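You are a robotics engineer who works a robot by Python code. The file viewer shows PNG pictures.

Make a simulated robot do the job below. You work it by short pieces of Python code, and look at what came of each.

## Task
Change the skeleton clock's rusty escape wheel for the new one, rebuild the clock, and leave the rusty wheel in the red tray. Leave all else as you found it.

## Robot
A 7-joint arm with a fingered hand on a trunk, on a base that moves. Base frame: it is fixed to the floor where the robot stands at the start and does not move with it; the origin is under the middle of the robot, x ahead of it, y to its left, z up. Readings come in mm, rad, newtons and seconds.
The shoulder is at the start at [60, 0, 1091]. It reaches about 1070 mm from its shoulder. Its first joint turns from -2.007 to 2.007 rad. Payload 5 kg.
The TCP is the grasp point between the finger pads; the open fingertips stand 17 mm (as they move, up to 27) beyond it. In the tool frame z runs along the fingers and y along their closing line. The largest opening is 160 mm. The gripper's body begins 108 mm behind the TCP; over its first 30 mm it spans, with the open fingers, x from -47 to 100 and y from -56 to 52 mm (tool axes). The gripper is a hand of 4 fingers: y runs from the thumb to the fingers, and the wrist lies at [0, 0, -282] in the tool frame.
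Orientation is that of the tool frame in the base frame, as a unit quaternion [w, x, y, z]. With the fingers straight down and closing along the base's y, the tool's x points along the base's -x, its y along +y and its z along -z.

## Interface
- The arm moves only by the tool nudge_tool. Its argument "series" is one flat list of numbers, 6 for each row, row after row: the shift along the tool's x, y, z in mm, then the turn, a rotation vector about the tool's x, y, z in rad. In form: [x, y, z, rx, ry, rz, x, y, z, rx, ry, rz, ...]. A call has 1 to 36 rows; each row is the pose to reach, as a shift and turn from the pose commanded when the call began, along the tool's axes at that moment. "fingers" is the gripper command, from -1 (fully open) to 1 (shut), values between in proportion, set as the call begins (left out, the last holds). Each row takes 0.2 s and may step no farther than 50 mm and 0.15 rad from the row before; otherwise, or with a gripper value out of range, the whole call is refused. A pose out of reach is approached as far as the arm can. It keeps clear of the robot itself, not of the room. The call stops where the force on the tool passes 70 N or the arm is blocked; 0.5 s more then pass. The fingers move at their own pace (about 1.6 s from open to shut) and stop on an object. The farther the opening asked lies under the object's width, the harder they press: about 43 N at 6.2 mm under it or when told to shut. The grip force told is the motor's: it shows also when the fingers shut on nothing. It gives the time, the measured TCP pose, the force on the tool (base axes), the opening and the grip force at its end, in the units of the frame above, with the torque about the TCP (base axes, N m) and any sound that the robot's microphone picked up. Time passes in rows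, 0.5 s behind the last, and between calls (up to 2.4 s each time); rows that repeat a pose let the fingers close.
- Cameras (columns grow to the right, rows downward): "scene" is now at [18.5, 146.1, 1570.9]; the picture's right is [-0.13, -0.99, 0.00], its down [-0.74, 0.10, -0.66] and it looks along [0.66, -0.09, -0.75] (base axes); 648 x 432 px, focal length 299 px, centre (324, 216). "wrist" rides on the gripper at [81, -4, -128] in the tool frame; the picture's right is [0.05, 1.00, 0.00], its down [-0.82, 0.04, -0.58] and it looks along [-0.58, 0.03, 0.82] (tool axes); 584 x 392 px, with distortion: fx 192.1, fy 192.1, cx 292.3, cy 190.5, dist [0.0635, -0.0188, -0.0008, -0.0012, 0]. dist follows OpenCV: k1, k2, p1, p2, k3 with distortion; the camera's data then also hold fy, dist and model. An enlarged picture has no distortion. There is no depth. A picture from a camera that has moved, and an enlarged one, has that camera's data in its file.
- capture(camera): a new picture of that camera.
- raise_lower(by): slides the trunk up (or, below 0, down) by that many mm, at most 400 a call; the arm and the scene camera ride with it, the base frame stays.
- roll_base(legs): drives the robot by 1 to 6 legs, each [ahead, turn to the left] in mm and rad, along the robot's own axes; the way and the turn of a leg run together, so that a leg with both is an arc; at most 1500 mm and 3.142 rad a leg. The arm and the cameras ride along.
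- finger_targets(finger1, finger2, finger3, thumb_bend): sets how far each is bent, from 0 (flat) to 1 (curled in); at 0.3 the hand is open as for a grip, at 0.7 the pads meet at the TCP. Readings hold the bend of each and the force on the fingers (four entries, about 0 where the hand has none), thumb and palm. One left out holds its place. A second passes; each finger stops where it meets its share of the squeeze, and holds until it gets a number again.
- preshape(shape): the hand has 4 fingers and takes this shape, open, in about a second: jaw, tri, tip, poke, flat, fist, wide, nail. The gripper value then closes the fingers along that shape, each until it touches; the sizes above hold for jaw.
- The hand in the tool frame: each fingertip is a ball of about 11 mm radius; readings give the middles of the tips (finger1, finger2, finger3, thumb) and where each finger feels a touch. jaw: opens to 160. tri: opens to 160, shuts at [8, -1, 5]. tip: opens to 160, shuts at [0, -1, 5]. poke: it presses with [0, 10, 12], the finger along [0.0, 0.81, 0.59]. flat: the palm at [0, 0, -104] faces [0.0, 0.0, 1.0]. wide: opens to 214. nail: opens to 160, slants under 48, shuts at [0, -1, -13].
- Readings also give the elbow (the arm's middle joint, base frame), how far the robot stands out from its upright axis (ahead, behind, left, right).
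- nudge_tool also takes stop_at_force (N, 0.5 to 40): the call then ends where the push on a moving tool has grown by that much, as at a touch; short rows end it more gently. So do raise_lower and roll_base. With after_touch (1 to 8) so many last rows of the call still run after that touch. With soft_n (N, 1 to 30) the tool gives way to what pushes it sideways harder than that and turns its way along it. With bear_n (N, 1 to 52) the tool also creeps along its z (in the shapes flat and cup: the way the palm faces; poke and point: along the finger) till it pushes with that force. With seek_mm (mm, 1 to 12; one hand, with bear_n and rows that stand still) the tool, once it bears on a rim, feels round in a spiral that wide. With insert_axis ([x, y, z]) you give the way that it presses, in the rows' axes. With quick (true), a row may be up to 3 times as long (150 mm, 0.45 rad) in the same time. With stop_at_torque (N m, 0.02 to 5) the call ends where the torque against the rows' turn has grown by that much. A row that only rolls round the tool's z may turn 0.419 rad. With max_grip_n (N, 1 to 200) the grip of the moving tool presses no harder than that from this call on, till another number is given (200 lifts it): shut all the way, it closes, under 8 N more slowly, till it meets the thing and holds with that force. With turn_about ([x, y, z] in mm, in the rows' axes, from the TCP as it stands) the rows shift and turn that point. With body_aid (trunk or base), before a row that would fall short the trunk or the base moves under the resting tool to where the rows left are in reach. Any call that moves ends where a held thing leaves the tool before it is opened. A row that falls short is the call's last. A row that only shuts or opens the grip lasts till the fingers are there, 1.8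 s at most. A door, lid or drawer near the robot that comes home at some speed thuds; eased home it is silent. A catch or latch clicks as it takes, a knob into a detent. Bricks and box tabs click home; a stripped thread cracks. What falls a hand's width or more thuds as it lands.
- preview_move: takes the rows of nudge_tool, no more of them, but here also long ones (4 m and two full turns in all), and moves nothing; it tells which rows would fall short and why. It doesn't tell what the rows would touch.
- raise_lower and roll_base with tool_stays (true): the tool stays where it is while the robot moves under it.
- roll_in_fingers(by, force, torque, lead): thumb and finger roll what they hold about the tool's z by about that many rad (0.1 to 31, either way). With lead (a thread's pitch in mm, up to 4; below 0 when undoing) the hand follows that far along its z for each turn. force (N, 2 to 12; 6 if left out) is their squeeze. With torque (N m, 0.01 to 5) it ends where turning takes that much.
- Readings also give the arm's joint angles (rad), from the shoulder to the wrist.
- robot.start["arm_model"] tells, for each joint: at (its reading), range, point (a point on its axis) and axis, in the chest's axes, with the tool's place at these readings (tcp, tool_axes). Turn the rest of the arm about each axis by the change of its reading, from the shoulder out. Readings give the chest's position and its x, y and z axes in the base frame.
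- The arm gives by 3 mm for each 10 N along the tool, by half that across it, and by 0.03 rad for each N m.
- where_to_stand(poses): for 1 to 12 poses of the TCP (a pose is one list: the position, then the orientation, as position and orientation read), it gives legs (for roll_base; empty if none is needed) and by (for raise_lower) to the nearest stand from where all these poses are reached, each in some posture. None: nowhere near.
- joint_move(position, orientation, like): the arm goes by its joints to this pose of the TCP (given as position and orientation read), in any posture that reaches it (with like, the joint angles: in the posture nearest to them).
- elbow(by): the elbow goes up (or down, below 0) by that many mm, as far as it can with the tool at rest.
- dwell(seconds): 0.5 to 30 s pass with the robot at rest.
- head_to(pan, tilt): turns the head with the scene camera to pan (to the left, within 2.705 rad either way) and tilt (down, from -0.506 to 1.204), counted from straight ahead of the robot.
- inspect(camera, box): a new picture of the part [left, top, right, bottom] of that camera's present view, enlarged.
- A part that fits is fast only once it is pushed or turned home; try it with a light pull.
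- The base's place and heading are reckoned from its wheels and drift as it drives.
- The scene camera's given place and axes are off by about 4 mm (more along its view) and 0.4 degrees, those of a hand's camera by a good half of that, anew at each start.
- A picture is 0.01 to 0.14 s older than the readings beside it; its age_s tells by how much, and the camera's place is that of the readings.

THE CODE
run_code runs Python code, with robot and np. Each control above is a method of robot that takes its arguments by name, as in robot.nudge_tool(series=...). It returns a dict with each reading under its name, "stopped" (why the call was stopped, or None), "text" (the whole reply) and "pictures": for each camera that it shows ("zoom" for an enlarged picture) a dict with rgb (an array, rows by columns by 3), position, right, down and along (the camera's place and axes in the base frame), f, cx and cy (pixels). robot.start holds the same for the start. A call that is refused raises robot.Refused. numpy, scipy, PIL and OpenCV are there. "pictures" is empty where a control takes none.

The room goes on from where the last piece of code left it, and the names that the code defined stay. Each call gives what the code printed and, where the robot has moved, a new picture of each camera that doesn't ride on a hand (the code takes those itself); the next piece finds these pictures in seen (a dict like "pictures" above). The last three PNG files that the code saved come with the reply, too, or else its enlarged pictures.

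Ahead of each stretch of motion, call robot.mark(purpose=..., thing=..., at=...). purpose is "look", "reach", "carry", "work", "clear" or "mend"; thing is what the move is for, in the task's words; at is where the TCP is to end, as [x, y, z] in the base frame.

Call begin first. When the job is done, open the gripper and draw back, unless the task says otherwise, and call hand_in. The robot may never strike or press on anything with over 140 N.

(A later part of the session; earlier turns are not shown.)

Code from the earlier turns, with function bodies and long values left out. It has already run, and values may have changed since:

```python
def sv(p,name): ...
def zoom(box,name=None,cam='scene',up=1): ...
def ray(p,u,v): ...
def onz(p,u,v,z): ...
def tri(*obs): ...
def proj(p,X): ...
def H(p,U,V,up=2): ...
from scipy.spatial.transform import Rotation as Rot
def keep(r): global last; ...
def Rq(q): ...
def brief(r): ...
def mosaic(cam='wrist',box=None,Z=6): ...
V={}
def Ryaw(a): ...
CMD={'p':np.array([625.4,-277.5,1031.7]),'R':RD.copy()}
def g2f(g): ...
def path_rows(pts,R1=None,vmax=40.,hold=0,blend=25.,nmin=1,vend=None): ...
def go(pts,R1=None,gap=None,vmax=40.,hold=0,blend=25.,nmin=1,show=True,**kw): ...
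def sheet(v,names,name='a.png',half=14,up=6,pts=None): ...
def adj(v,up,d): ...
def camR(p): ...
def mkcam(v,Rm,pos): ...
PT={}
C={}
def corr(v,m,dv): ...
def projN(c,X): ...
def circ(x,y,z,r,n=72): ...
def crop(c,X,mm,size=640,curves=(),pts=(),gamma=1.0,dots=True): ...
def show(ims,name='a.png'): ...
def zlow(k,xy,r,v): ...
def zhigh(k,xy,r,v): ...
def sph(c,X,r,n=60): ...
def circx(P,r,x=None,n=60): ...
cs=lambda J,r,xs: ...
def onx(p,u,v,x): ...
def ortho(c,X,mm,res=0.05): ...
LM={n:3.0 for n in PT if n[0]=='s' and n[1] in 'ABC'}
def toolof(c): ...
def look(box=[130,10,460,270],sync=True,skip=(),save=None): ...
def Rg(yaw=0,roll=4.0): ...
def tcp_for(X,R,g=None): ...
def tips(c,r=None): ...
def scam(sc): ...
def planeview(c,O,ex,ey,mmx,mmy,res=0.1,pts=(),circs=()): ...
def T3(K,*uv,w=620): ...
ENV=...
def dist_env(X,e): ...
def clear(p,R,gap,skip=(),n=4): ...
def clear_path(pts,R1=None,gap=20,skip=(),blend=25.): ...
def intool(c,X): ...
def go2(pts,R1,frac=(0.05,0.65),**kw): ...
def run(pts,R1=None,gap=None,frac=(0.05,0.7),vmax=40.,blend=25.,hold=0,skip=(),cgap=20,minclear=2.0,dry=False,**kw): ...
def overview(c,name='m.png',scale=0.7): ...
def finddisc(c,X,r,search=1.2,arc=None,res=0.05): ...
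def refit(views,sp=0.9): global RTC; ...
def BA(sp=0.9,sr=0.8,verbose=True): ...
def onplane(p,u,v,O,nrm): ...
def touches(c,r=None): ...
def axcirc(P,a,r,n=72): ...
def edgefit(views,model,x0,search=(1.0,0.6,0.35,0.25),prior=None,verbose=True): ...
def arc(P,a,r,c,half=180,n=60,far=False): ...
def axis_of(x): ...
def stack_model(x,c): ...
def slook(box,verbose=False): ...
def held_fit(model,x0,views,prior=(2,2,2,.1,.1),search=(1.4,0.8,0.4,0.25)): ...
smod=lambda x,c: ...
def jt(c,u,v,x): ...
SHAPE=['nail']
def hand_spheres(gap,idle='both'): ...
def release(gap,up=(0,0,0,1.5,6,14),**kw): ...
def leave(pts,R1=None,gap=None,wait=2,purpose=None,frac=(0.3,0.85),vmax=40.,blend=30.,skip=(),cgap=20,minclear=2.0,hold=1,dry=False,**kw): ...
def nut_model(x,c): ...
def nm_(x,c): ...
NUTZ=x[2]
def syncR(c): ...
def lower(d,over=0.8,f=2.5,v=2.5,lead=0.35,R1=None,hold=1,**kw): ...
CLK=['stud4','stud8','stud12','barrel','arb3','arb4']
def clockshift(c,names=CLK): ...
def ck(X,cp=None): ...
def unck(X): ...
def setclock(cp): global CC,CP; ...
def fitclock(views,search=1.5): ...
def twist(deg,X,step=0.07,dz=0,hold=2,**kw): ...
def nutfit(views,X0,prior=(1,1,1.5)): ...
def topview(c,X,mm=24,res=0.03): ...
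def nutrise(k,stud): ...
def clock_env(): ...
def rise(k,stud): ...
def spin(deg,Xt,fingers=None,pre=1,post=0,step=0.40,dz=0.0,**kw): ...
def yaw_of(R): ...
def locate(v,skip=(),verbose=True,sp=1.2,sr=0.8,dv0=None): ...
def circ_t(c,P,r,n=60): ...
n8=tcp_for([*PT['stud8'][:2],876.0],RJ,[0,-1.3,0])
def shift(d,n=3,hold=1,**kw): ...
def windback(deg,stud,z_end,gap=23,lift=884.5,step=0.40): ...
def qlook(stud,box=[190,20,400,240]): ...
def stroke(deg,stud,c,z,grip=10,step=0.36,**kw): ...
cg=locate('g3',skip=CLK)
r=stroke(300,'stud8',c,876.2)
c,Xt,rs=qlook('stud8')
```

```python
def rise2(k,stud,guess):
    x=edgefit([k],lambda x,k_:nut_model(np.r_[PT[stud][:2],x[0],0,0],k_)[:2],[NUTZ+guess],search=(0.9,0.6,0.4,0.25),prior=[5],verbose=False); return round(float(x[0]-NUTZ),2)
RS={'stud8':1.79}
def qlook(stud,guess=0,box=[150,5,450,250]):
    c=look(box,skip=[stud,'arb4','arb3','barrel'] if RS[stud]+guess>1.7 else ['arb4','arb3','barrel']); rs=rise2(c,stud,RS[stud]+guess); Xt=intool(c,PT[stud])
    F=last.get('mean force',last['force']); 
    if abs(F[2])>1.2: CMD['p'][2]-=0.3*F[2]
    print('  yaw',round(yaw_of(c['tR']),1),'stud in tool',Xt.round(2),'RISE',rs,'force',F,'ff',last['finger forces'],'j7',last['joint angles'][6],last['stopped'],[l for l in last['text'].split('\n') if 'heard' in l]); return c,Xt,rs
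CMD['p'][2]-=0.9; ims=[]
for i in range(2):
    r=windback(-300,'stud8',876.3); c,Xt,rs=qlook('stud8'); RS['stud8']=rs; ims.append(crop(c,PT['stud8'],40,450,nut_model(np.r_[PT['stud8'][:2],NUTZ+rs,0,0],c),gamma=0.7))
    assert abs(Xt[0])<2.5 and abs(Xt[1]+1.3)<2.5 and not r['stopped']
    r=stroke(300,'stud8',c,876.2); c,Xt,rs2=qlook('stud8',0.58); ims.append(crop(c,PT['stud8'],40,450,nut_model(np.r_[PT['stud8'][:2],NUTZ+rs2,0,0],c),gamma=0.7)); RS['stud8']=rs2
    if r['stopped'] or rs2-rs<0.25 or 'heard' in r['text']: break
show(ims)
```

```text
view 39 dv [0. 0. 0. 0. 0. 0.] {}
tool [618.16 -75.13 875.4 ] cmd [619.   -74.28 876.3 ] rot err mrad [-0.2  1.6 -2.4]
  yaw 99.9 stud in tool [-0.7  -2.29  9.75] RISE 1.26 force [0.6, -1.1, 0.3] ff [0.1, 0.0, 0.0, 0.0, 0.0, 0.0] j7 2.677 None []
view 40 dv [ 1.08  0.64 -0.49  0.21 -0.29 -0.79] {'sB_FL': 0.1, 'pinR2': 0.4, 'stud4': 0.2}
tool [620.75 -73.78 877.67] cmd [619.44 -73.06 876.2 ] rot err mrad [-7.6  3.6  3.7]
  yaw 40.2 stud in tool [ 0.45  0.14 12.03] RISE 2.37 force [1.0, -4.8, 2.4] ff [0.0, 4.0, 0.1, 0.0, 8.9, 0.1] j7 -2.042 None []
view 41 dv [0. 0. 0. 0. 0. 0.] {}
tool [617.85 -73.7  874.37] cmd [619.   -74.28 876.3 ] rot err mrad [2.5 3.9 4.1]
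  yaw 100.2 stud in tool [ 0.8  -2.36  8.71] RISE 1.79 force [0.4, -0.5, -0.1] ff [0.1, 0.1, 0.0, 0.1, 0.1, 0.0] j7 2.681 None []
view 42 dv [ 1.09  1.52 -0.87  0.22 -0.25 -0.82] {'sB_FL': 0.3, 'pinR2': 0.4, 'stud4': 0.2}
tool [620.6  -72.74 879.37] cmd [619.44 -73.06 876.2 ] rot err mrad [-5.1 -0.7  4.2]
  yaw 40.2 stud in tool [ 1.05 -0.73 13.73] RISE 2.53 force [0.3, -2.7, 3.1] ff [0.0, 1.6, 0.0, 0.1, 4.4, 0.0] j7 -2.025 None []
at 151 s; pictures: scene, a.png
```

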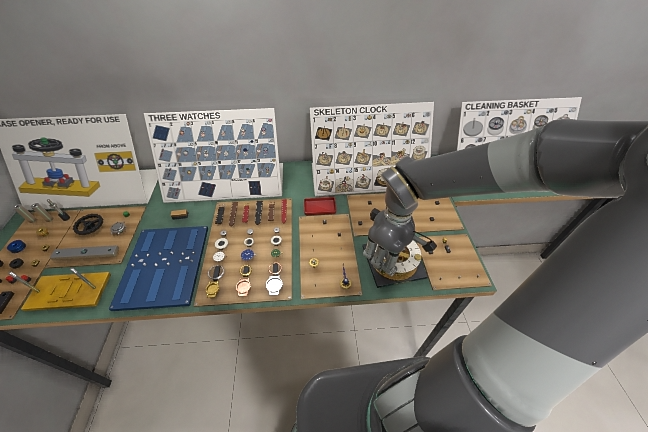

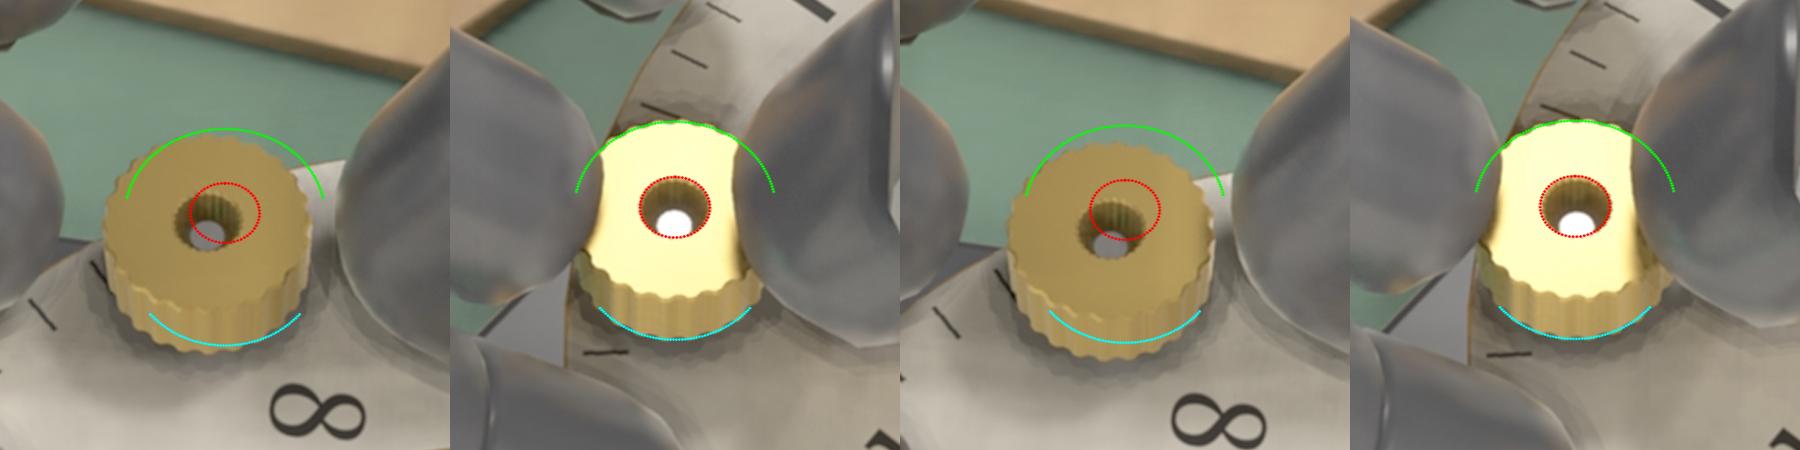

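```python
def rise3(k,stud,g,dxy=(0,0)):
    def mod(x,k_):
        Y=np.r_[x[:2],PT[stud][2]]
        return nut_model(np.r_[x[:2],NUTZ+x[2],0,0],k_)[:2]+[arc(Y,[0,0,1],1.55,k_,100,far=True,n=80)]
    x=edgefit([k],mod,np.r_[PT[stud][:2]+dxy,g],search=(0.6,0.4,0.25,0.2),prior=[1,1,2],verbose=False)
    return x,crop(k,np.r_[x[:2],867],14,360,mod(x,k),gamma=0.7)
ims=[]
for v,g in ((38,1.8),(39,1.8),(40,2.4),(41,2.4),(42,2.5)):
    X,_=finddisc(C[v],np.r_[PT['stud8'][:2],NUTZ+g],3.04,3.0,res=0.06)
    x,im=rise3(C[v],'stud8',g,(X-PT['stud8'])[:2]); print(v,(x-np.r_[PT['stud8'][:2],0]).round(2)); ims.append(im)
show(ims)
V['g4']=mosaic('wrist',[100,0,584,270]); cg=locate('g4',skip=CLK); clockshift(cg)
```

```text
38 [-0.01 -0.04  1.79]
39 [-1.28 -1.45  1.86]
40 [-0.05  0.02  2.41]
41 [-0.72 -2.46  2.4 ]
42 [-0.04 -0.26  2.79]
view g4 dv [ 1.    1.19 -0.8   0.82  0.   -0.75] {'sA_BL': 0.4, 'sB_FL': 0.2, 'pinR2': 0.4}
   stud4 [-0.08 -0.26] 0.72
   stud8 [-0.06 -0.38] 0.71
   barrel [-0.06 -0.05] 0.46
   arb3 [ 0.03 -0.43] 0.49
at 151 s; pictures: a.png
```

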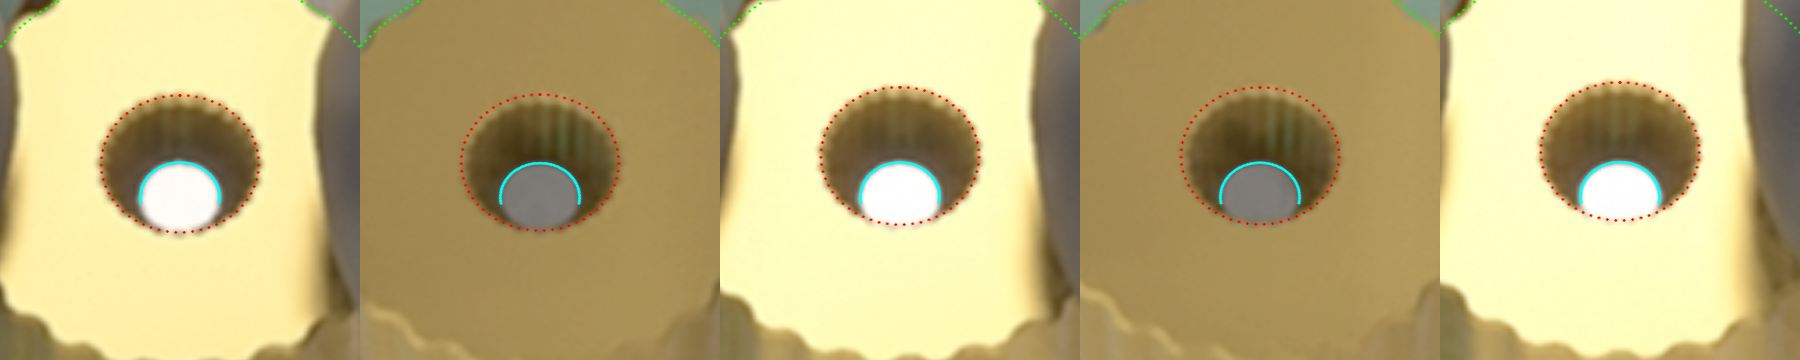

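```python
fitclock([cg]); clock_env(); CMD['p']=cg['tp'].copy(); CMD['p'][2]-=0.9
robot.mark(purpose='reach',thing='nut at 8',at=[620,-73,876])
t8=tcp_for([*PT['stud8'][:2],876.0],CMD['R'],[0,-1.3,0]); d=t8-CMD['p']; print(d)
rows=[np.zeros(6)]+[np.r_[CMD['R'].T@(d*t),0,0,0] for t in (0.5,1,1)]
r=keep(robot.nudge_tool(series=[float(x) for x in np.ravel(rows)],fingers=g2f(22))); CMD['p']=t8.copy(); brief(r)
c=look([150,5,450,250],skip=['stud8','arb4','arb3','barrel']); print(intool(c,PT['stud8']).round(2))
X,_=finddisc(c,np.r_[PT['stud8'][:2],NUTZ+2.8],3.04,3.0,res=0.06); x,im=rise3(c,'stud8',2.8,(X-PT['stud8'])[:2]); print((x-np.r_[PT['stud8'][:2],0]).round(2)); show([im])
```

```text
clock pose [9.1978 0.0435 0.0805] from ['stud4', 'stud8', 'barrel', 'arb3'] rms 0.11
[-1.04821089 -0.37917683 -2.56562506]
stopped: None | t=152.4 position=[618.9, -72.7, 877.6] orientation=[-0.002, -0.342, 0.94, -0.002] force=[-0.9, 0.2, -0.1] wrist_torque=[0.02, -0.02, 0.0] finger_gap=22.1 grasp_force=0.2 finger forces=[0.0, 0.0, 0.0, 0.0, 0.0, 0.0] fingertips=[[30.1, 20.9, 5.7], [0.0, 21.2, 7.5], [-29.3, 22.7, 6.0], [-0.4, -25.2, 3.8]]
   > joints allow a turn about the tool's z of: [5.585, -1.047]
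view 43 dv [ 0.76  0.04 -0.31  0.03  0.09  0.01] {'sB_FL': 0.3, 'pinR2': 0.3, 'stud4': 0.0}
tool [618.78 -71.51 875.07] cmd [619.42 -73.36 876.  ] rot err mrad [-5.9 -0.3 -0.6]
[ 0.66 -3.09  9.44]
[-0.15  0.07  2.95]
at 152 s; pictures: scene, a.png
```

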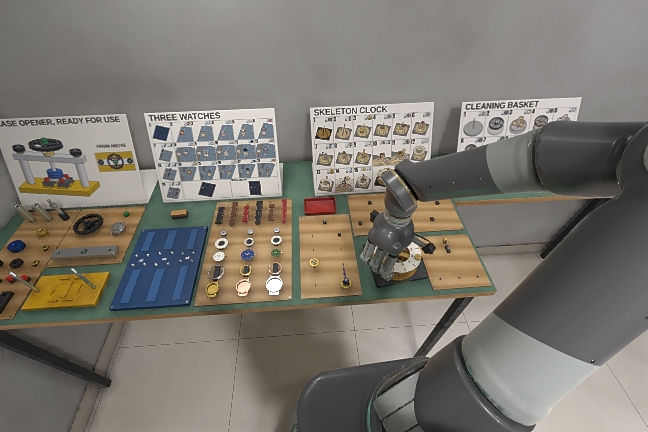

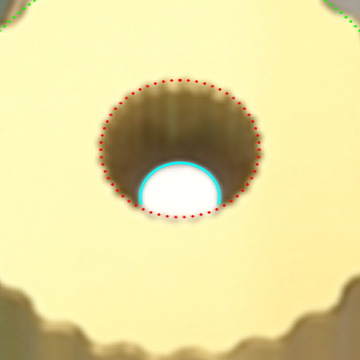

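```python
RS['stud8']=2.95
def nutlook(stud,guess=0,box=[150,5,450,250]):
    c=look(box,skip=['arb4']+[s for s in RS if RS[s]+(guess if s==stud else 0)>1.7]); g=RS[stud]+guess
    X,sc_=finddisc(c,np.r_[PT[stud][:2],NUTZ+g],3.04,3.0,res=0.06)
    if g<3.6:
        x,im=rise3(c,stud,g,(X-PT[stud])[:2]); rs=round(float(x[2]),2); off=x[:2]-PT[stud][:2]
    else:
        rs=rise2(c,stud,g); off=(X-PT[stud])[:2]; im=crop(c,np.r_[PT[stud][:2],NUTZ+rs],24,360,nut_model(np.r_[PT[stud][:2],NUTZ+rs,0,0],c),gamma=0.7)
    if c['n']<2: CMD['p'][:2]-=off; c['tp']=c['tp']-np.r_[off,0]
    Xt=intool(c,PT[stud]); F=last.get('mean force',last['force'])
    if abs(F[2])>1.2: CMD['p'][2]-=0.3*F[2]
    print('  yaw',round(yaw_of(c['tR']),1),'stud in tool',Xt.round(2),'off',off.round(2),'RISE',rs,'force',F,'ff',last['finger forces'],'j7',last['joint angles'][6],last['stopped'],[l for l in last['text'].split('\n') if 'heard' in l]); return c,Xt,rs,im
robot.mark(purpose='work',thing='nut at 8',at=[620,-73,876]); ims=[]
for i in range(2):
    r=windback(-300,'stud8',875.8); c,Xt,rs,im=nutlook('stud8'); ims.append(im)
    if i and rs-RS['stud8']<-0.3: break
    RS['stud8']=rs
    assert abs(Xt[0])<2.5 and abs(Xt[1]+1.3)<2.5 and not r['stopped']
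    r=stroke(300,'stud8',c,875.6); c,Xt,rs2,im=nutlook('stud8',0.58); ims.append(im); RS['stud8']=rs2
    if r['stopped'] or rs2-rs<0.25 or 'heard' in r['text']: break
show(ims)
```

```text
view 44 dv [ 0.37  1.81 -0.54  0.18 -0.    0.06] {'stud4': 0.3, 'stud12': 4.2, 'arb3': 2.2, 'barrel': 0.7}
tool [618.57 -74.87 875.8 ] cmd [618.97 -74.59 875.8 ] rot err mrad [ 2.3  3.8 -4. ]
  yaw 99.8 stud in tool [-0.19 -1.78 10.15] off [-0.12 -0.45] RISE 2.93 force [0.0, -0.5, 0.3] ff [0.0, 0.0, 0.2, 0.0, 0.1, 0.0] j7 2.688 None []
view 45 dv [ 0.09 -0.17 -0.21  0.91 -1.12 -0.72] {'sB_FL': 0.4, 'pinR2': 0.8, 'stud4': 0.3, 'arb3': 1.2, 'barrel': 1.3}
tool [620.72 -74.47 875.37] cmd [619.42 -73.36 875.6 ] rot err mrad [-2.8  0.9  8.8]
  yaw 40.5 stud in tool [0.26 0.4  9.72] off [-0.19 -0.17] RISE 3.74 force [0.2, -2.4, 2.8] ff [0.0, 4.8, 0.0, 0.0, 7.0, 0.0] j7 -2.002 None []
view 46 dv [ 0.8   2.05  0.51  0.16 -0.11  0.09] {'stud4': 0.1, 'stud12': 4.9, 'arb3': 1.9, 'barrel': 0.7}
tool [618.02 -74.17 876.42] cmd [618.97 -74.59 875.8 ] rot err mrad [-3.4  4.4  1.1]
  yaw 100.1 stud in tool [ 0.55 -2.22 10.77] off [-0.01 -0.52] RISE 3.12 force [0.5, 0.3, 0.2] ff [0.1, 0.1, 0.0, 0.0, 0.1, 0.0] j7 2.717 None []
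at 167 s; pictures: scene, a.png
```

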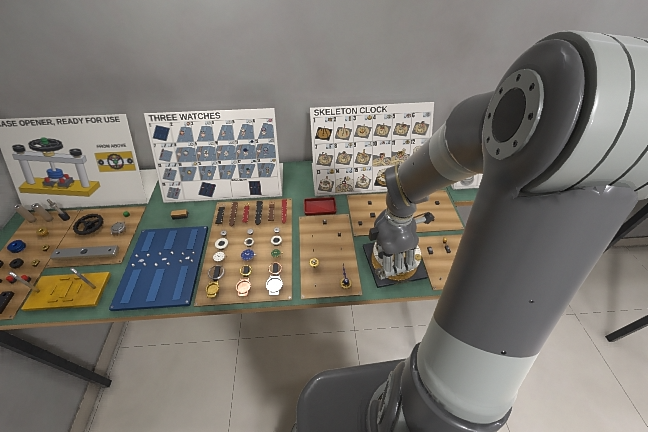

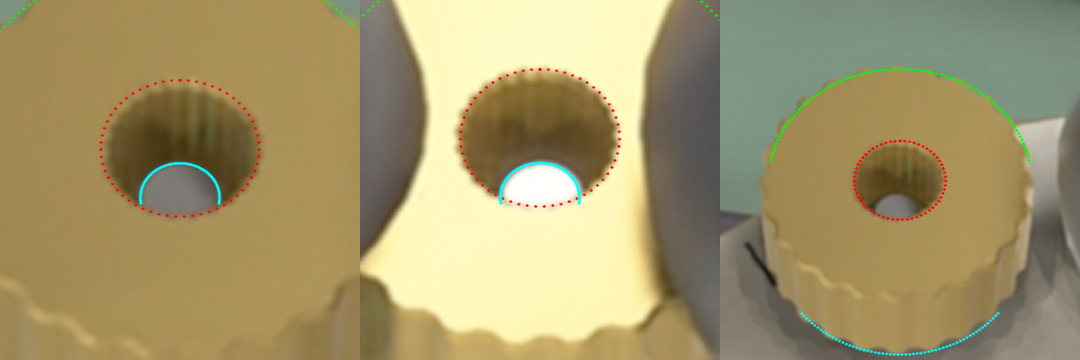

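```python
def nutlook(stud,guess=0,box=[150,5,450,250],c=None):
    if c is None: c=look(box,skip=['arb4']+[s for s in RS if RS[s]+(guess if s==stud else 0)>1.7])
    g=RS[stud]+guess
    X,sc_=finddisc(c,np.r_[PT[stud][:2],NUTZ+g],3.04,3.0,res=0.06)
    if g<5.4:
        def mod(x,k_):
            Y=np.r_[x[:2],PT[stud][2]]
            return nut_model(np.r_[x[:2],NUTZ+x[2],0,0],k_)[:2]+[arc(Y,[0,0,1],1.55,k_,float(np.clip(100-(g-2.5)*25,25,100)),far=True,n=80)]
        x=edgefit([c],mod,np.r_[X[:2],g],search=(0.6,0.4,0.25,0.2),prior=[1,1,2],verbose=False); im=crop(c,np.r_[x[:2],NUTZ+g],14,360,mod(x,c),gamma=0.7)
        rs=round(float(x[2]),2); off=x[:2]-PT[stud][:2]
    else:
        rs=rise2(c,stud,g); off=(X-PT[stud])[:2]; im=crop(c,np.r_[PT[stud][:2],NUTZ+rs],24,360,nut_model(np.r_[PT[stud][:2],NUTZ+rs,0,0],c),gamma=0.7)
    c=dict(c); c['tp']=c['tp']-np.r_[off,0]; CMD['p']=c['tp'].copy()
    Xt=intool(c,PT[stud]); F=last.get('mean force',last['force'])
    if abs(F[2])>1.2: CMD['p'][2]-=0.3*F[2]
    print('  yaw',round(yaw_of(c['tR']),1),'stud in tool',Xt.round(2),'off',off.round(2),'RISE',rs,'force',F,'ff',last['finger forces'],'j7',last['joint angles'][6],last['stopped'],[l for l in last['text'].split('\n') if 'heard' in l]); return c,Xt,rs,im
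RS['stud8']=3.6; c,Xt,rs,im=nutlook('stud8',c=C[46]); ims=[im]
if rs>3.35:
    RS['stud8']=rs
    r=stroke(300,'stud8',c,876.0); c,Xt,rs2,im=nutlook('stud8',0.58); ims.append(im); RS['stud8']=rs2
show(ims)
```

```text
yaw 100.1 stud in tool [ 0.96 -2.04 10.77] off [-0.11 -0.43] RISE 3.9 force [0.5, 0.3, 0.2] ff [0.1, 0.1, 0.0, 0.0, 0.1, 0.0] j7 2.717 None []
view 47 dv [ 0.36 -0.03 -0.61  0.75 -0.56 -0.1 ] {'sB_FL': 0.3, 'pinR2': 0.6, 'stud4': 0.1, 'arb3': 1.3, 'barrel': 2.3}
tool [619.67 -73.6  876.56] cmd [619.42 -73.36 876.  ] rot err mrad [-2.2 -0.   4.4]
  yaw 40.3 stud in tool [ 0.11 -0.77 10.92] off [-0.18  0.08] RISE 3.6 force [1.2, -1.8, 1.7] ff [0.0, 4.8, 0.0, 0.0, 7.7, 0.0] j7 -1.977 None []
at 171 s; pictures: scene, a.png
```

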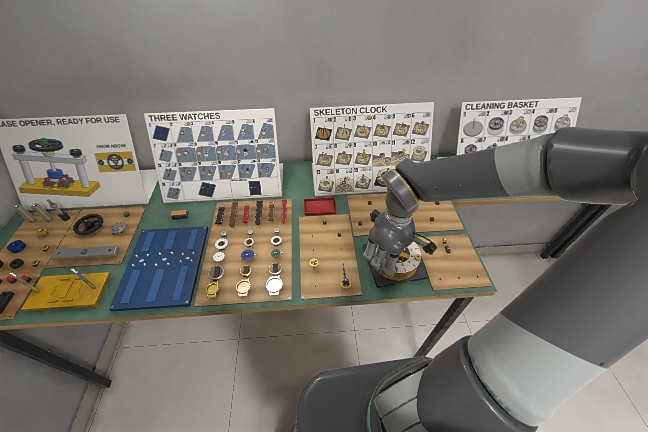

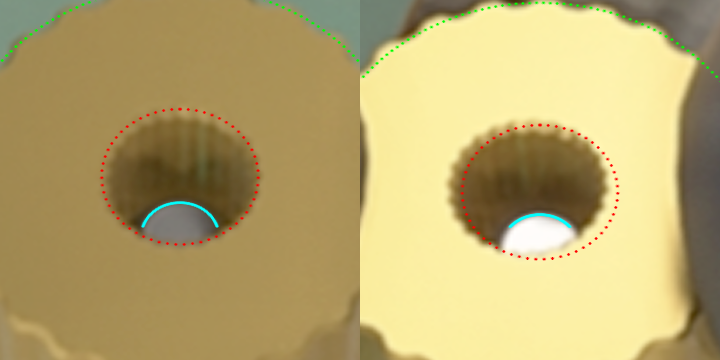

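```python
robot.mark(purpose='carry',thing='nut at 8',at=[620,-73,896])
r=go(CMD['p']+[0.3,-0.4,20],vmax=6,hold=1,stop_at_force=5)
c=look([130,0,470,260],skip=['arb4']); s=slook([300,205,440,300]); print(touches(c)); cn,sn=c,s
X0=c['tp']+c['tR']@np.array([0,-1.2,6.3])
K=[crop(k,X0-[0,0,14],60,900,gamma=0.7) for k in (c,s)]; show(K)
K2=[crop(k,[783,27,811],36,450,gamma=0.55) for k in (C['g2'],C[32],s)]+[crop(k,[840,67,811],36,450,gamma=0.55) for k in (C[1],s)]; show(K2[:3]+K2[4:],'b.png')
```

```text
stopped: None | t=172.4 position=[619.4, -74.9, 898.2] orientation=[-0.002, -0.341, 0.94, -0.001] force=[0.3, 0.2, -0.9] wrist_torque=[-0.01, -0.01, -0.06] finger_gap=8.8 grasp_force=10.3 finger forces=[0.0, 5.1, 0.0, 0.0, 5.2, 0.0] fingertips=[[29.8, 5.6, 3.8], [-0.3, 16.3, 6.5], [-29.8, 3.3, 3.5], [-0.1, -18.1, 3.3]]
   > touch: [-, [0.0, 8.6, 6.7], -, [-0.5, -8.1, 6.9]]
   > joints allow a turn about the tool's z of: [5.585, -1.047]
view 48 dv [ 0.34  0.09 -0.45  0.57 -0.49 -0.08] {'sB_FL': 0.3, 'pinR2': 0.5, 'stud4': 0.2, 'arb3': 1.4, 'barrel': 1.9}
tool [619.96 -73.32 896.41] cmd [620.14 -74.08 896.05] rot err mrad [-0.8  1.4 -2.7]
[[614.4, -66.7, 889.7], [625.5, -79.2, 889.5]]
at 172 s; pictures: scene, a.png, b.png
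```

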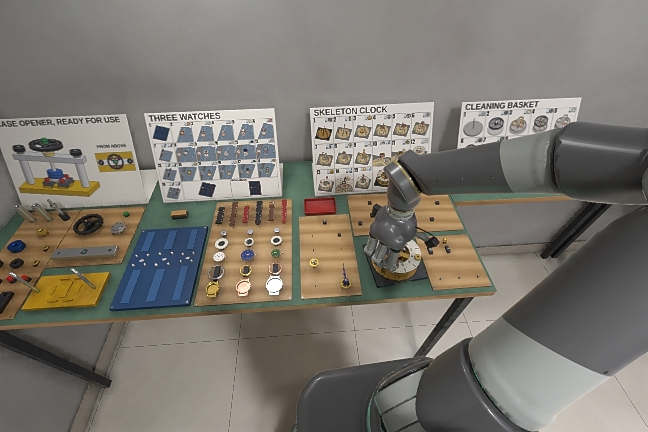

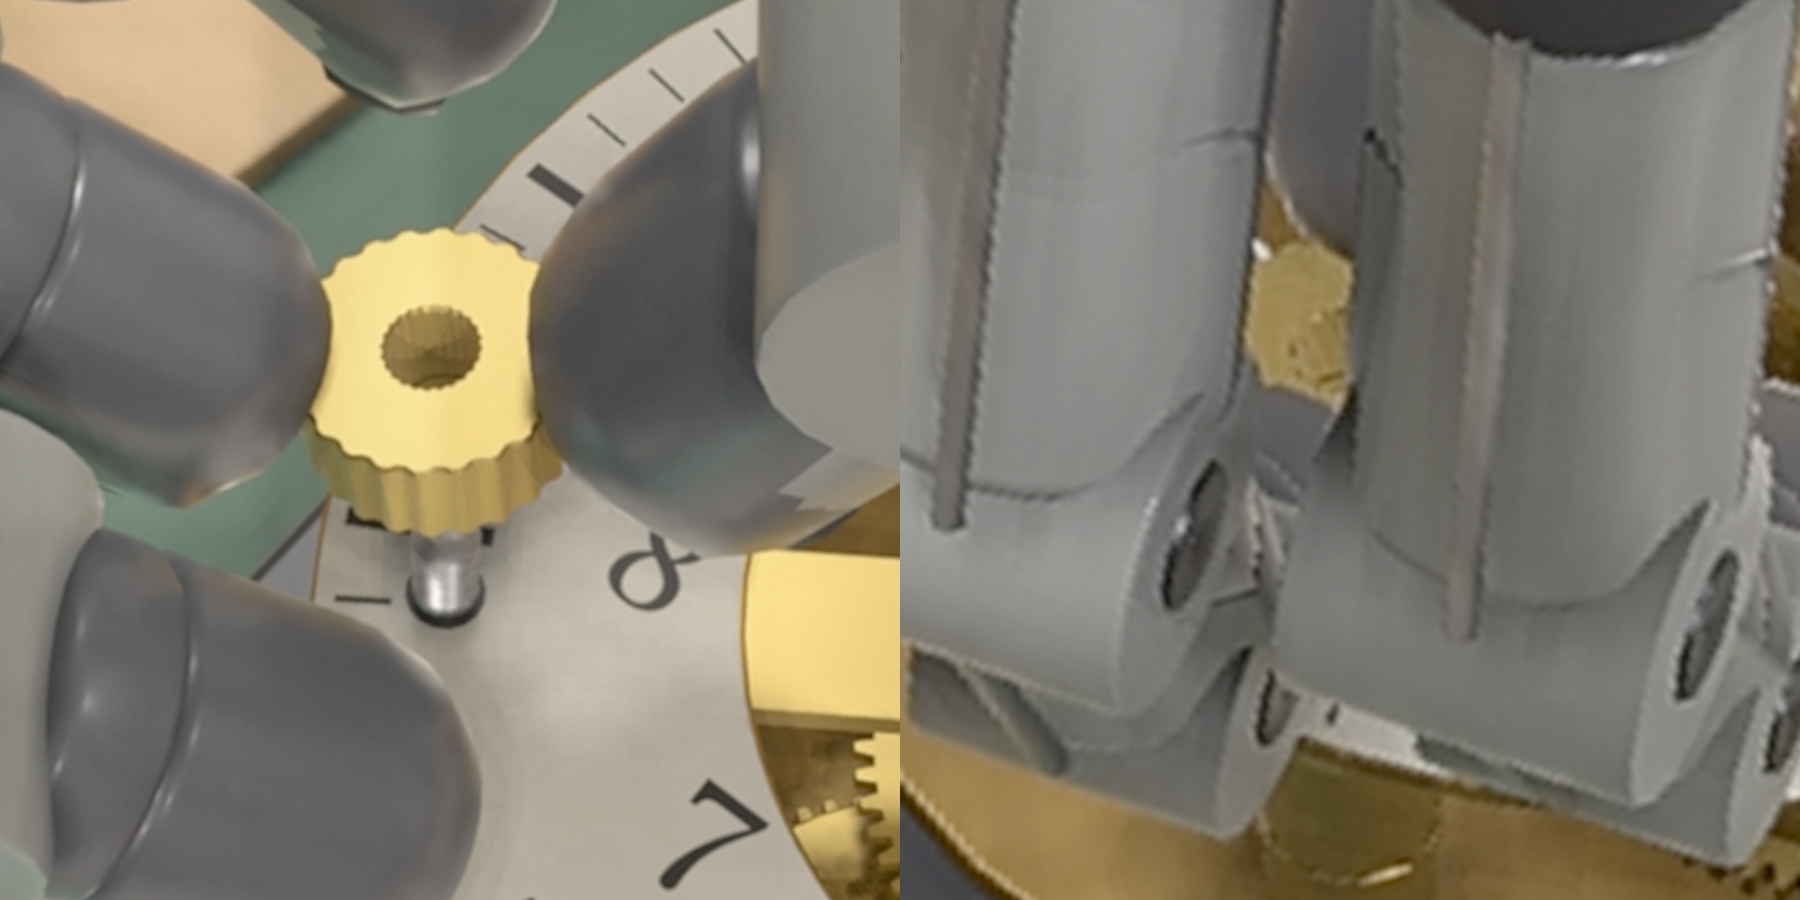

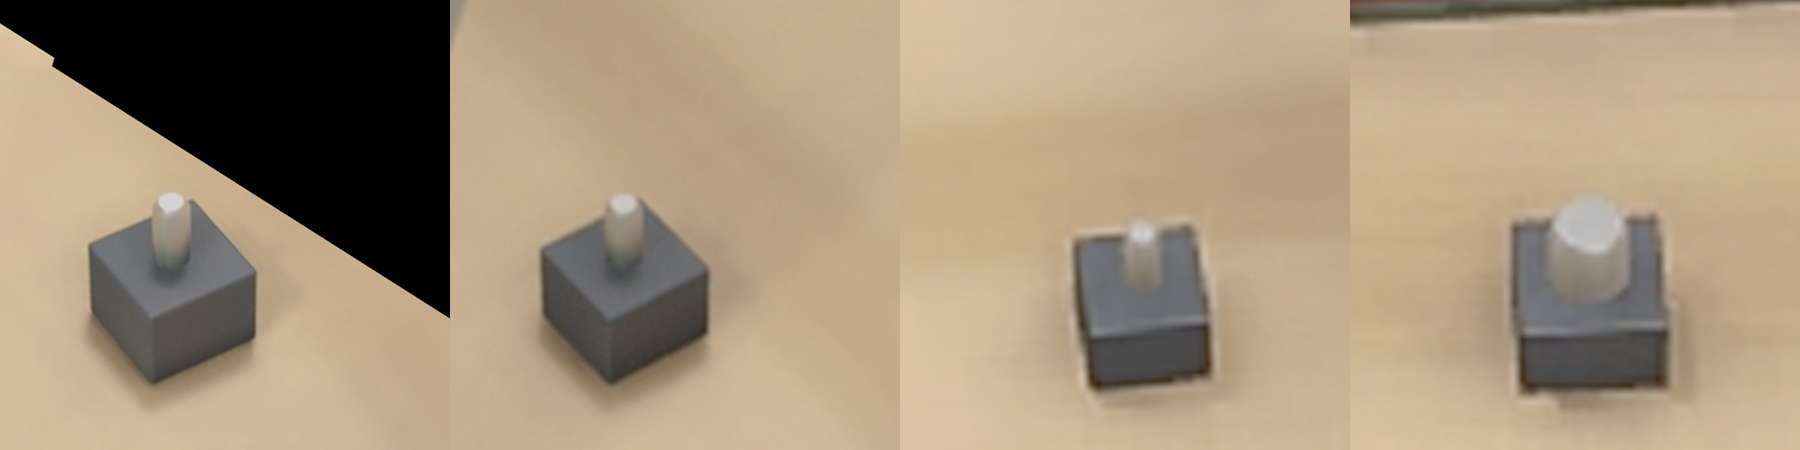

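```python
w=450
mwp,e=tri((K2[0],171,203),(K2[1],624-w,204),(K2[2],1143-2*w,231)); print('pin top',mwp,e)
print('corner top',tri((K2[0],152,319),(K2[1],610-w,316),(K2[2],1086-2*w,331)),'corner bottom',tri((K2[0],153,382),(K2[1],611-w,382),(K2[2],1091-2*w,390)))
print('hw peg',onz(K2[4],1589-3*w,225,817.5))
PT['mwpin']=mwp; LM['mwpin']=1.0
nmod=lambda x,k:nut_model(x,k)
X,_=finddisc(cn,X0,3.04,3.0,res=0.06); print(X,X0)
x=edgefit([cn],nmod,np.r_[X,0,0],search=(1.0,0.6,0.4,0.25),prior=(1,1,0.3,.15,.15)); print('in tool',intool(cn,x[:3]).round(2))
show([crop(cn,x[:3],30,700,nmod(x,cn),gamma=0.7)])
```

```text
pin top [777.6  26.7 816.8] [0.1, 0.1, 0.0]
corner top (array([779. ,  30.5, 800.8]), [1.1, 0.4, 1.5]) corner bottom (array([778.8,  30.2, 793.4]), [1.0, 0.5, 1.4])
hw peg [834.37627461  66.60856547 817.5       ]
[619.73581344 -73.57181638 890.1127429 ] [620.72438867 -74.24474615 890.1127429 ]
edgefit [ 6.19854e+02 -7.34600e+01  8.89818e+02 -4.30000e-02  7.40000e-02] inliers 140 of 215
in tool [ 0.16 -0.04  6.6 ]
at 172 s; pictures: a.png
```

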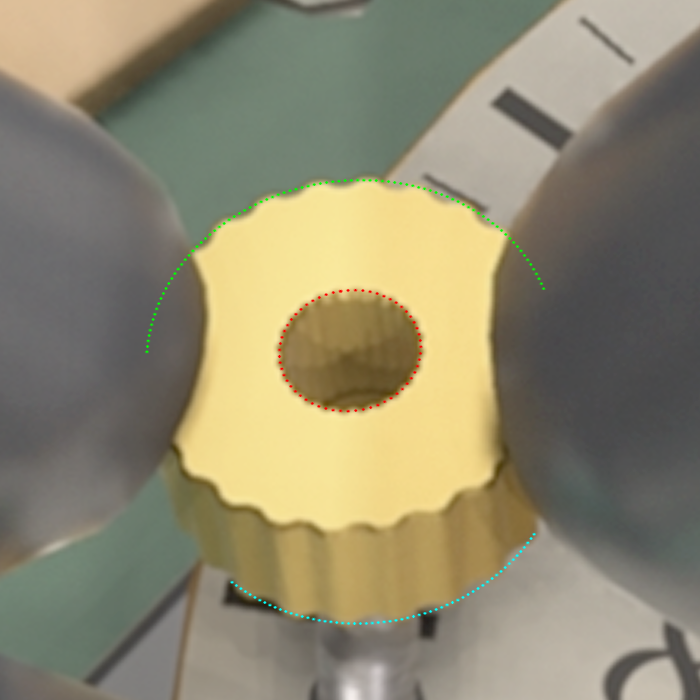

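```python
def level_R(yaw,ax_t):
    """tool orientation of this yaw that sets the held axis (tool frame) upright"""
    R=Rg(yaw,0); a=R@ax_t; v=np.cross(a,[0,0,1.]); return Rot.from_rotvec(v/np.linalg.norm(v)*np.arcsin(np.linalg.norm(v))).as_matrix()@R
NH=10.9
HN=dict(top=intool(cn,x[:3]),ax=cn['tR'].T@axis_of(x)); HN['bot']=HN['top']-HN['ax']*NH; print(HN)
_old=hand_spheres
def hand_spheres(gap,idle='both'):
    if SHAPE[0]!='jaw': return _old(gap)
    S=[]
    def chain(P,Rr,nm):
        for (a,b,ra,rb) in zip(P[:-1],P[1:],Rr[:-1],Rr[1:]):
            for t in np.linspace(0,1,5): S.append((np.array(a)*(1-t)+np.array(b)*t,ra*(1-t)+rb*t,nm))
    yf=gap/2+10; yt=-gap/2-13; o=min(1,gap/160)
    for sx in (30,0,-30): chain([(sx,yf,6),(sx,yf+20*(1-o),-9.5-9*o),(sx,52+gap*0.12,-52),(sx,40,-104)],[11,12,16,20],'finger')
    chain([(0,yt,4),(2,yt-10*(1-o),-20),(3,-57-gap*0.12,-55),(0,-35,-110)],[13,16,24,26],'thumb'); S.append((np.array([0,yt-2,13.]),6.5,'thumb'))
    S.append((np.array([84,-4,-136.]),32,'cam')); S.append((np.array([0,0,-150.]),60,'palm'))
    return S
ENV.pop('nut8'); ENV['stud8']=('cyl',*PT['stud8'][:2],2.3,802,865.7); ENV['mwblk']=('box',772.5,783,21.5,32,802,810.5); ENV['hwblk']=('box',829,840,61,72,802,817.5)
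Rp=level_R(-20,HN['ax']); REST8=np.r_[PT['mwpin'][:2],810.4]; tg=tcp_for(REST8,Rp,HN['bot']); print(tg,clear(tg,Rp,24))
syncR(cn)
robot.mark(purpose='carry',thing='nut at 8',at=tg.round().tolist())
r=run([CMD['p']+[0,0,14],[*tg[:2],905],tg+[0,0,10]],Rp,frac=(0.05,0.8),blend=40,cgap=14,hold=1)
c=look([130,0,470,260],skip=['arb4']); syncR(c); print(touches(c))
def nut_inhand(c,H):
    X0=c['tp']+c['tR']@H['top']; X,_=finddisc(c,X0,3.04,2.0,res=0.06); a=c['tR']@H['ax']
    x=edgefit([c],nmod,np.r_[X,a[:2]/a[2]],search=(0.8,0.6,0.4,0.25),prior=(1,1,0.15,.1,.1)); H2=dict(top=intool(c,x[:3]),ax=c['tR'].T@axis_of(x)); H2['bot']=H2['top']-H2['ax']*NH
    print('top in tool',H2['top'].round(2),'bottom',(x[:3]-axis_of(x)*NH).round(2)); return x,H2
x,HN=nut_inhand(c,HN)
show([crop(c,x[:3]-[0,0,10],50,800,nmod(x,c),[PT['mwpin']],gamma=0.7)])
```

```text
{'top': array([ 0.16489987, -0.03939122,  6.59571839]), 'ax': array([-0.01257032,  0.08458656, -0.99633684]), 'bot': array([ 0.3019163 , -0.96138471, 17.45578996])}
[777.49959116  26.1845069  827.87696204] [(('thumb', 'mwblk'), np.float64(8.9)), (('finger', 'mwblk'), np.float64(9.3)), (('finger', 'hwblk'), np.float64(14.9)), (('finger', 'pinR2'), np.float64(31.7))]
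13 rows; clearance [(('thumb', 'mwblk'), 12.7), (('finger', 'mwblk'), 14.2), (('finger', 'stud8'), 19.5), (('thumb', 'stud8'), 19.7)]
stopped: None | t=175.6 position=[776.4, 25.9, 839.5] orientation=[0.013, 0.17, 0.984, 0.043] force=[-0.4, -0.2, 0.2] wrist_torque=[-0.01, -0.01, 0.02] finger_gap=6.2 grasp_force=10.3 finger forces=[0.0, 5.7, 0.0, 0.0, 5.4, 0.0] fingertips=[[29.3, 4.8, 3.5], [-0.2, 16.3, 5.9], [-29.7, 2.3, 4.4], [0.3, -17.8, 4.4]]
   > touch: [-, [-0.2, 7.9, 6.9], -, [-0.1, -6.9, 6.3]]
   > joints allow a turn about the tool's z of: [6.109, -2.094]
view 50 dv [-0.08 -0.23  0.01 -0.34 -0.29  0.39] {'sC_BR': 0.3, 'pinR2': 0.3, 'pinL2': 0.4}
tool [777.71  26.99 837.69] cmd [777.5   26.18 837.88] rot err mrad [ 1.5 -0.7  4.8]
[[780.8, 34.9, 831.5], [775.7, 21.0, 830.8]]
edgefit [ 7.77782e+02  2.72660e+01  8.30541e+02 -1.30000e-02 -8.30000e-02] inliers 124 of 215
top in tool [ 0.12 -0.33  7.14] bottom [777.92  28.17 819.68]
at 176 s; pictures: scene, a.png
```

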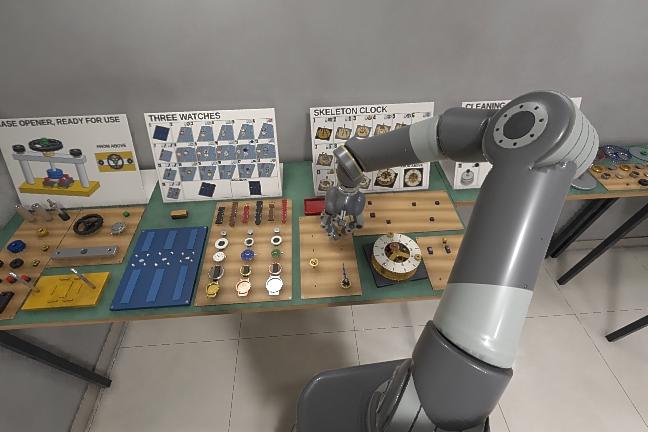

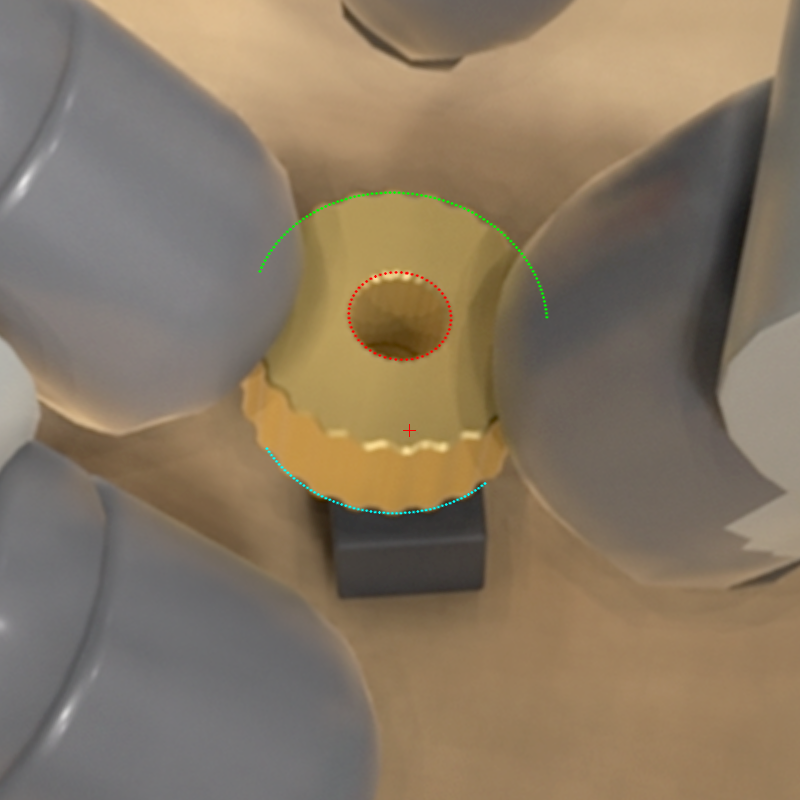

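```python
Rp=level_R(-20,HN['ax']); tg=tcp_for(REST8,Rp,HN['bot']); print(tg,HN)
r=lower(tg-c['tp'],over=0.3,f=2.5,v=3,R1=Rp,lead=0.3)
c=look([150,20,450,250],skip=['arb4']); syncR(c); x,H2=nut_inhand(c,HN)
show([crop(c,x[:3]-[0,0,6],50,700,nmod(x,c),gamma=0.7)])
```

```text
[777.62178581  27.01319302 828.44577162] {'top': array([ 0.11555629, -0.33061799,  7.14408532]), 'ax': array([-0.02829438,  0.00403863, -0.99959148]), 'bot': array([ 0.42396506, -0.37463909, 18.0396324 ])}
stopped: stopped in row 5: the force on the tool changed by as much as was asked; the commanded pose now lies on the row's line, as far along as the tool got | t=177.0 position=[776.9, 25.1, 834.4] orientation=[0.014, 0.174, 0.985, -0.002] force=[-0.9, 0.5, 5.1] wrist_torque=[-0.05, 0.0, 0.02] finger_gap=4.5 grasp_force=5.5 finger forces=[0.0, 3.9, 0.1, 0.0, 4.2, 0.0] fingertips=[[30.5, 3.7, 5.4], [0.1, 10.9, 3.7], [-29.9, 2.3, 5.9], [0.7, -16.0, 3.3]]
   > touch: [-, [-0.4, 4.7, 9.1], -, [-0.5, -9.5, 11.8]]
   > joints allow a turn about the tool's z of: [5.934, -2.269]
   > stopped in row 5: the force on the tool changed by as much as was asked; the commanded pose now lies on the row's line, as far along as the tool got
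view 51 dv [-0.94 -0.22  0.15  0.01  0.09 -1.37] {'sC_BR': 0.6, 'pinR2': 0.2, 'pinL2': 0.1}
tool [777.82  27.08 832.39] cmd [777.62  27.01 828.15] rot err mrad [-6.9 -1.5 -0.8]
edgefit [ 7.75801e+02  2.62860e+01  8.25193e+02 -5.20000e-02  2.94000e-01] inliers 39 of 215
top in tool [ 1.85 -1.43  7.15] bottom [776.35  23.21 814.75]
at 177 s; pictures: scene, a.png
```

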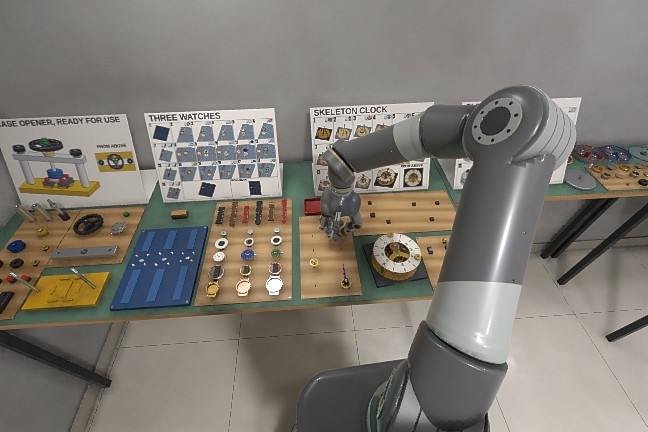

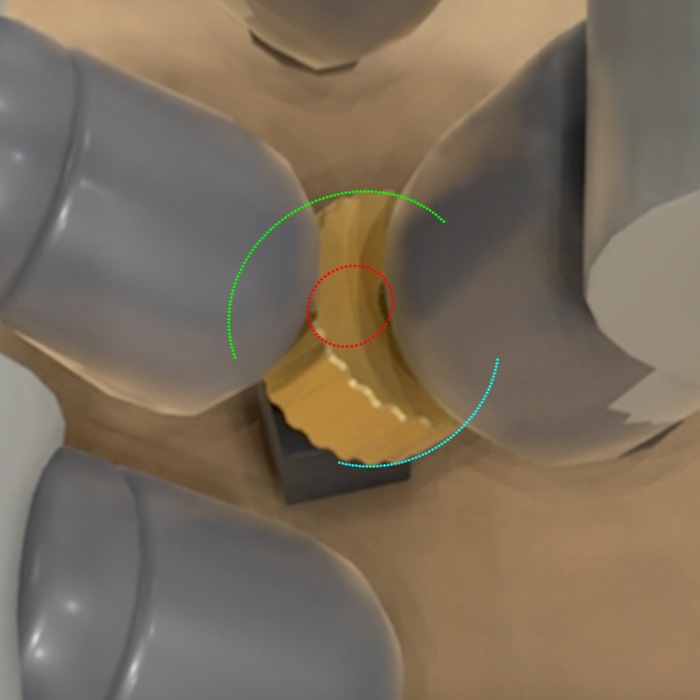

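```python
s=slook([310,205,370,255]); 
K=[crop(k,[777.6,26.7,818],44,900,pts=[PT['mwpin'],REST8],gamma=0.6) for k in (c,s)]; show(K)
```

```text
at 177 s; pictures: a.png
```

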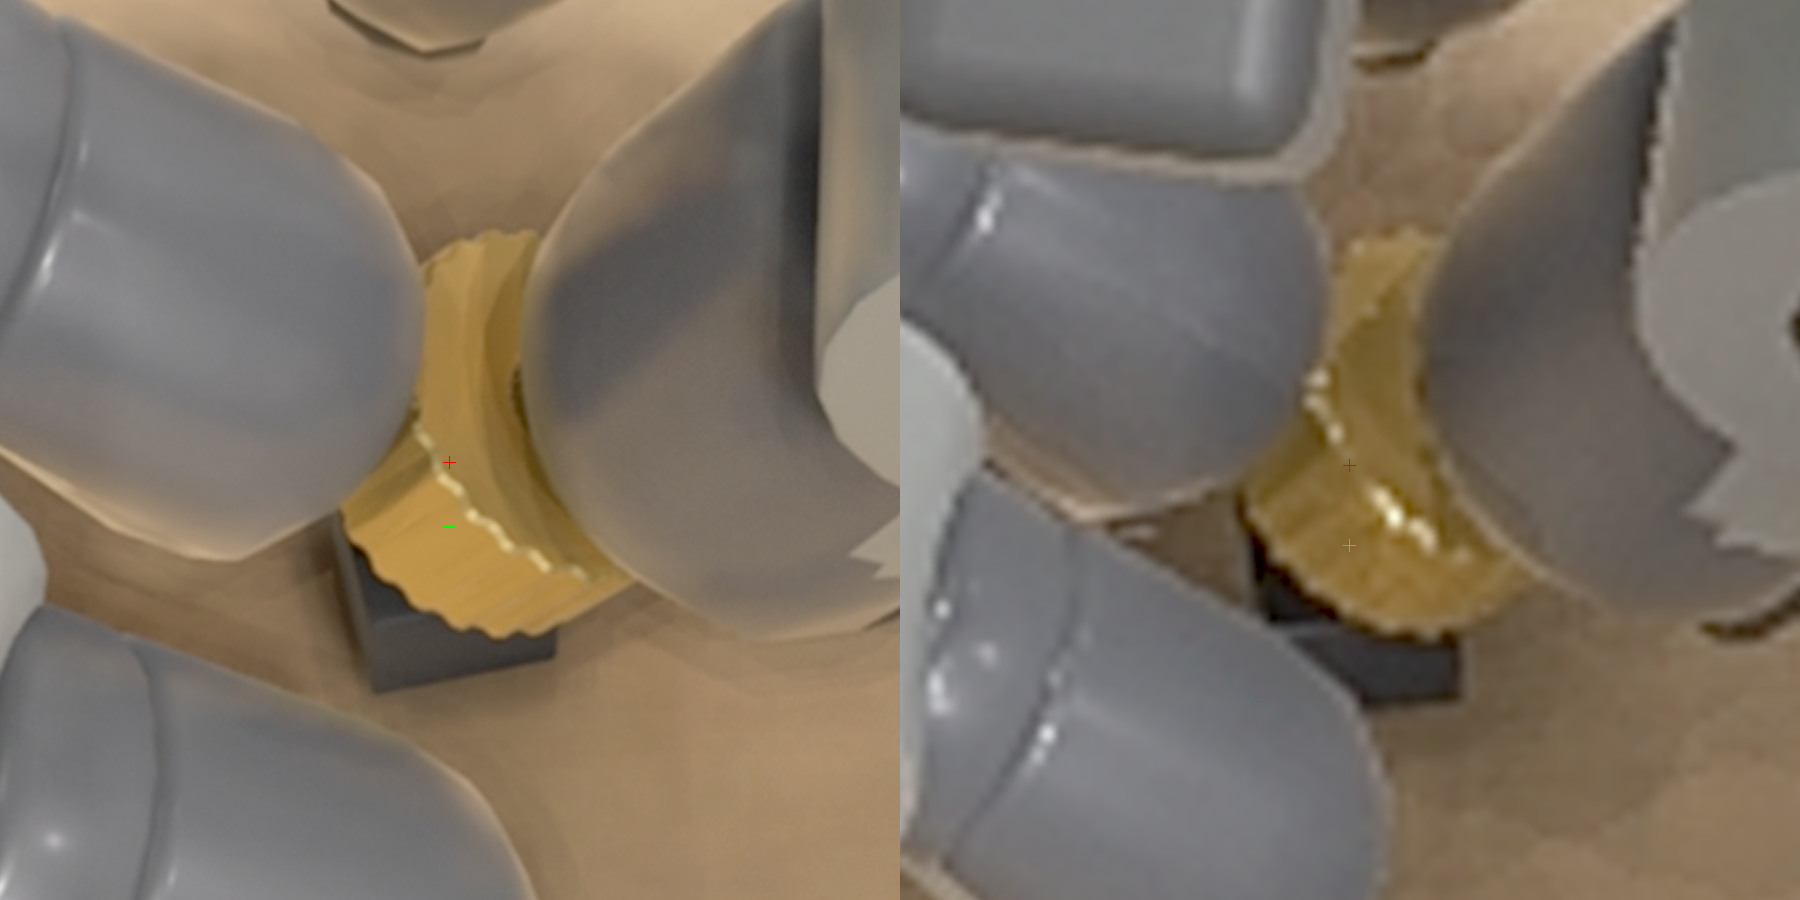

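```python
robot.mark(purpose='clear',thing='nut at 8',at=[778,27,845])
r=release(26,up=(0,0,0,2,8,14))
c=look([150,20,450,250],skip=['arb4']); syncR(c); s=slook([310,205,370,255])
K=[crop(k,[777.6,26.7,816],50,900,nut_model(np.r_[REST8[:2],821.3,0,0],k),gamma=0.6) for k in (c,s)]; show(K)
```

```text
stopped: None | t=180.3 position=[776.9, 23.5, 847.7] orientation=[0.015, 0.175, 0.984, -0.004] force=[-0.1, -0.3, -0.3] wrist_torque=[0.02, 0.03, 0.01] finger_gap=26.5 grasp_force=0.1 finger forces=[0.1, 0.0, 0.1, 0.1, 0.0, 0.0] fingertips=[[30.4, 23.5, 6.1], [0.3, 23.4, 6.5], [-30.7, 23.0, 5.8], [0.6, -26.3, 3.6]]
   > joints allow a turn about the tool's z of: [5.934, -2.269]
view 53 dv [-0.11  0.97 -0.5   0.41  0.22 -0.72] {'sC_BR': 0.2, 'pinL2': 0.6, 'mwpin': 1.0}
tool [777.8   25.79 845.11] cmd [777.82  27.08 846.39] rot err mrad [ 1.9  1.  -0.4]
at 180 s; pictures: scene, a.png
```

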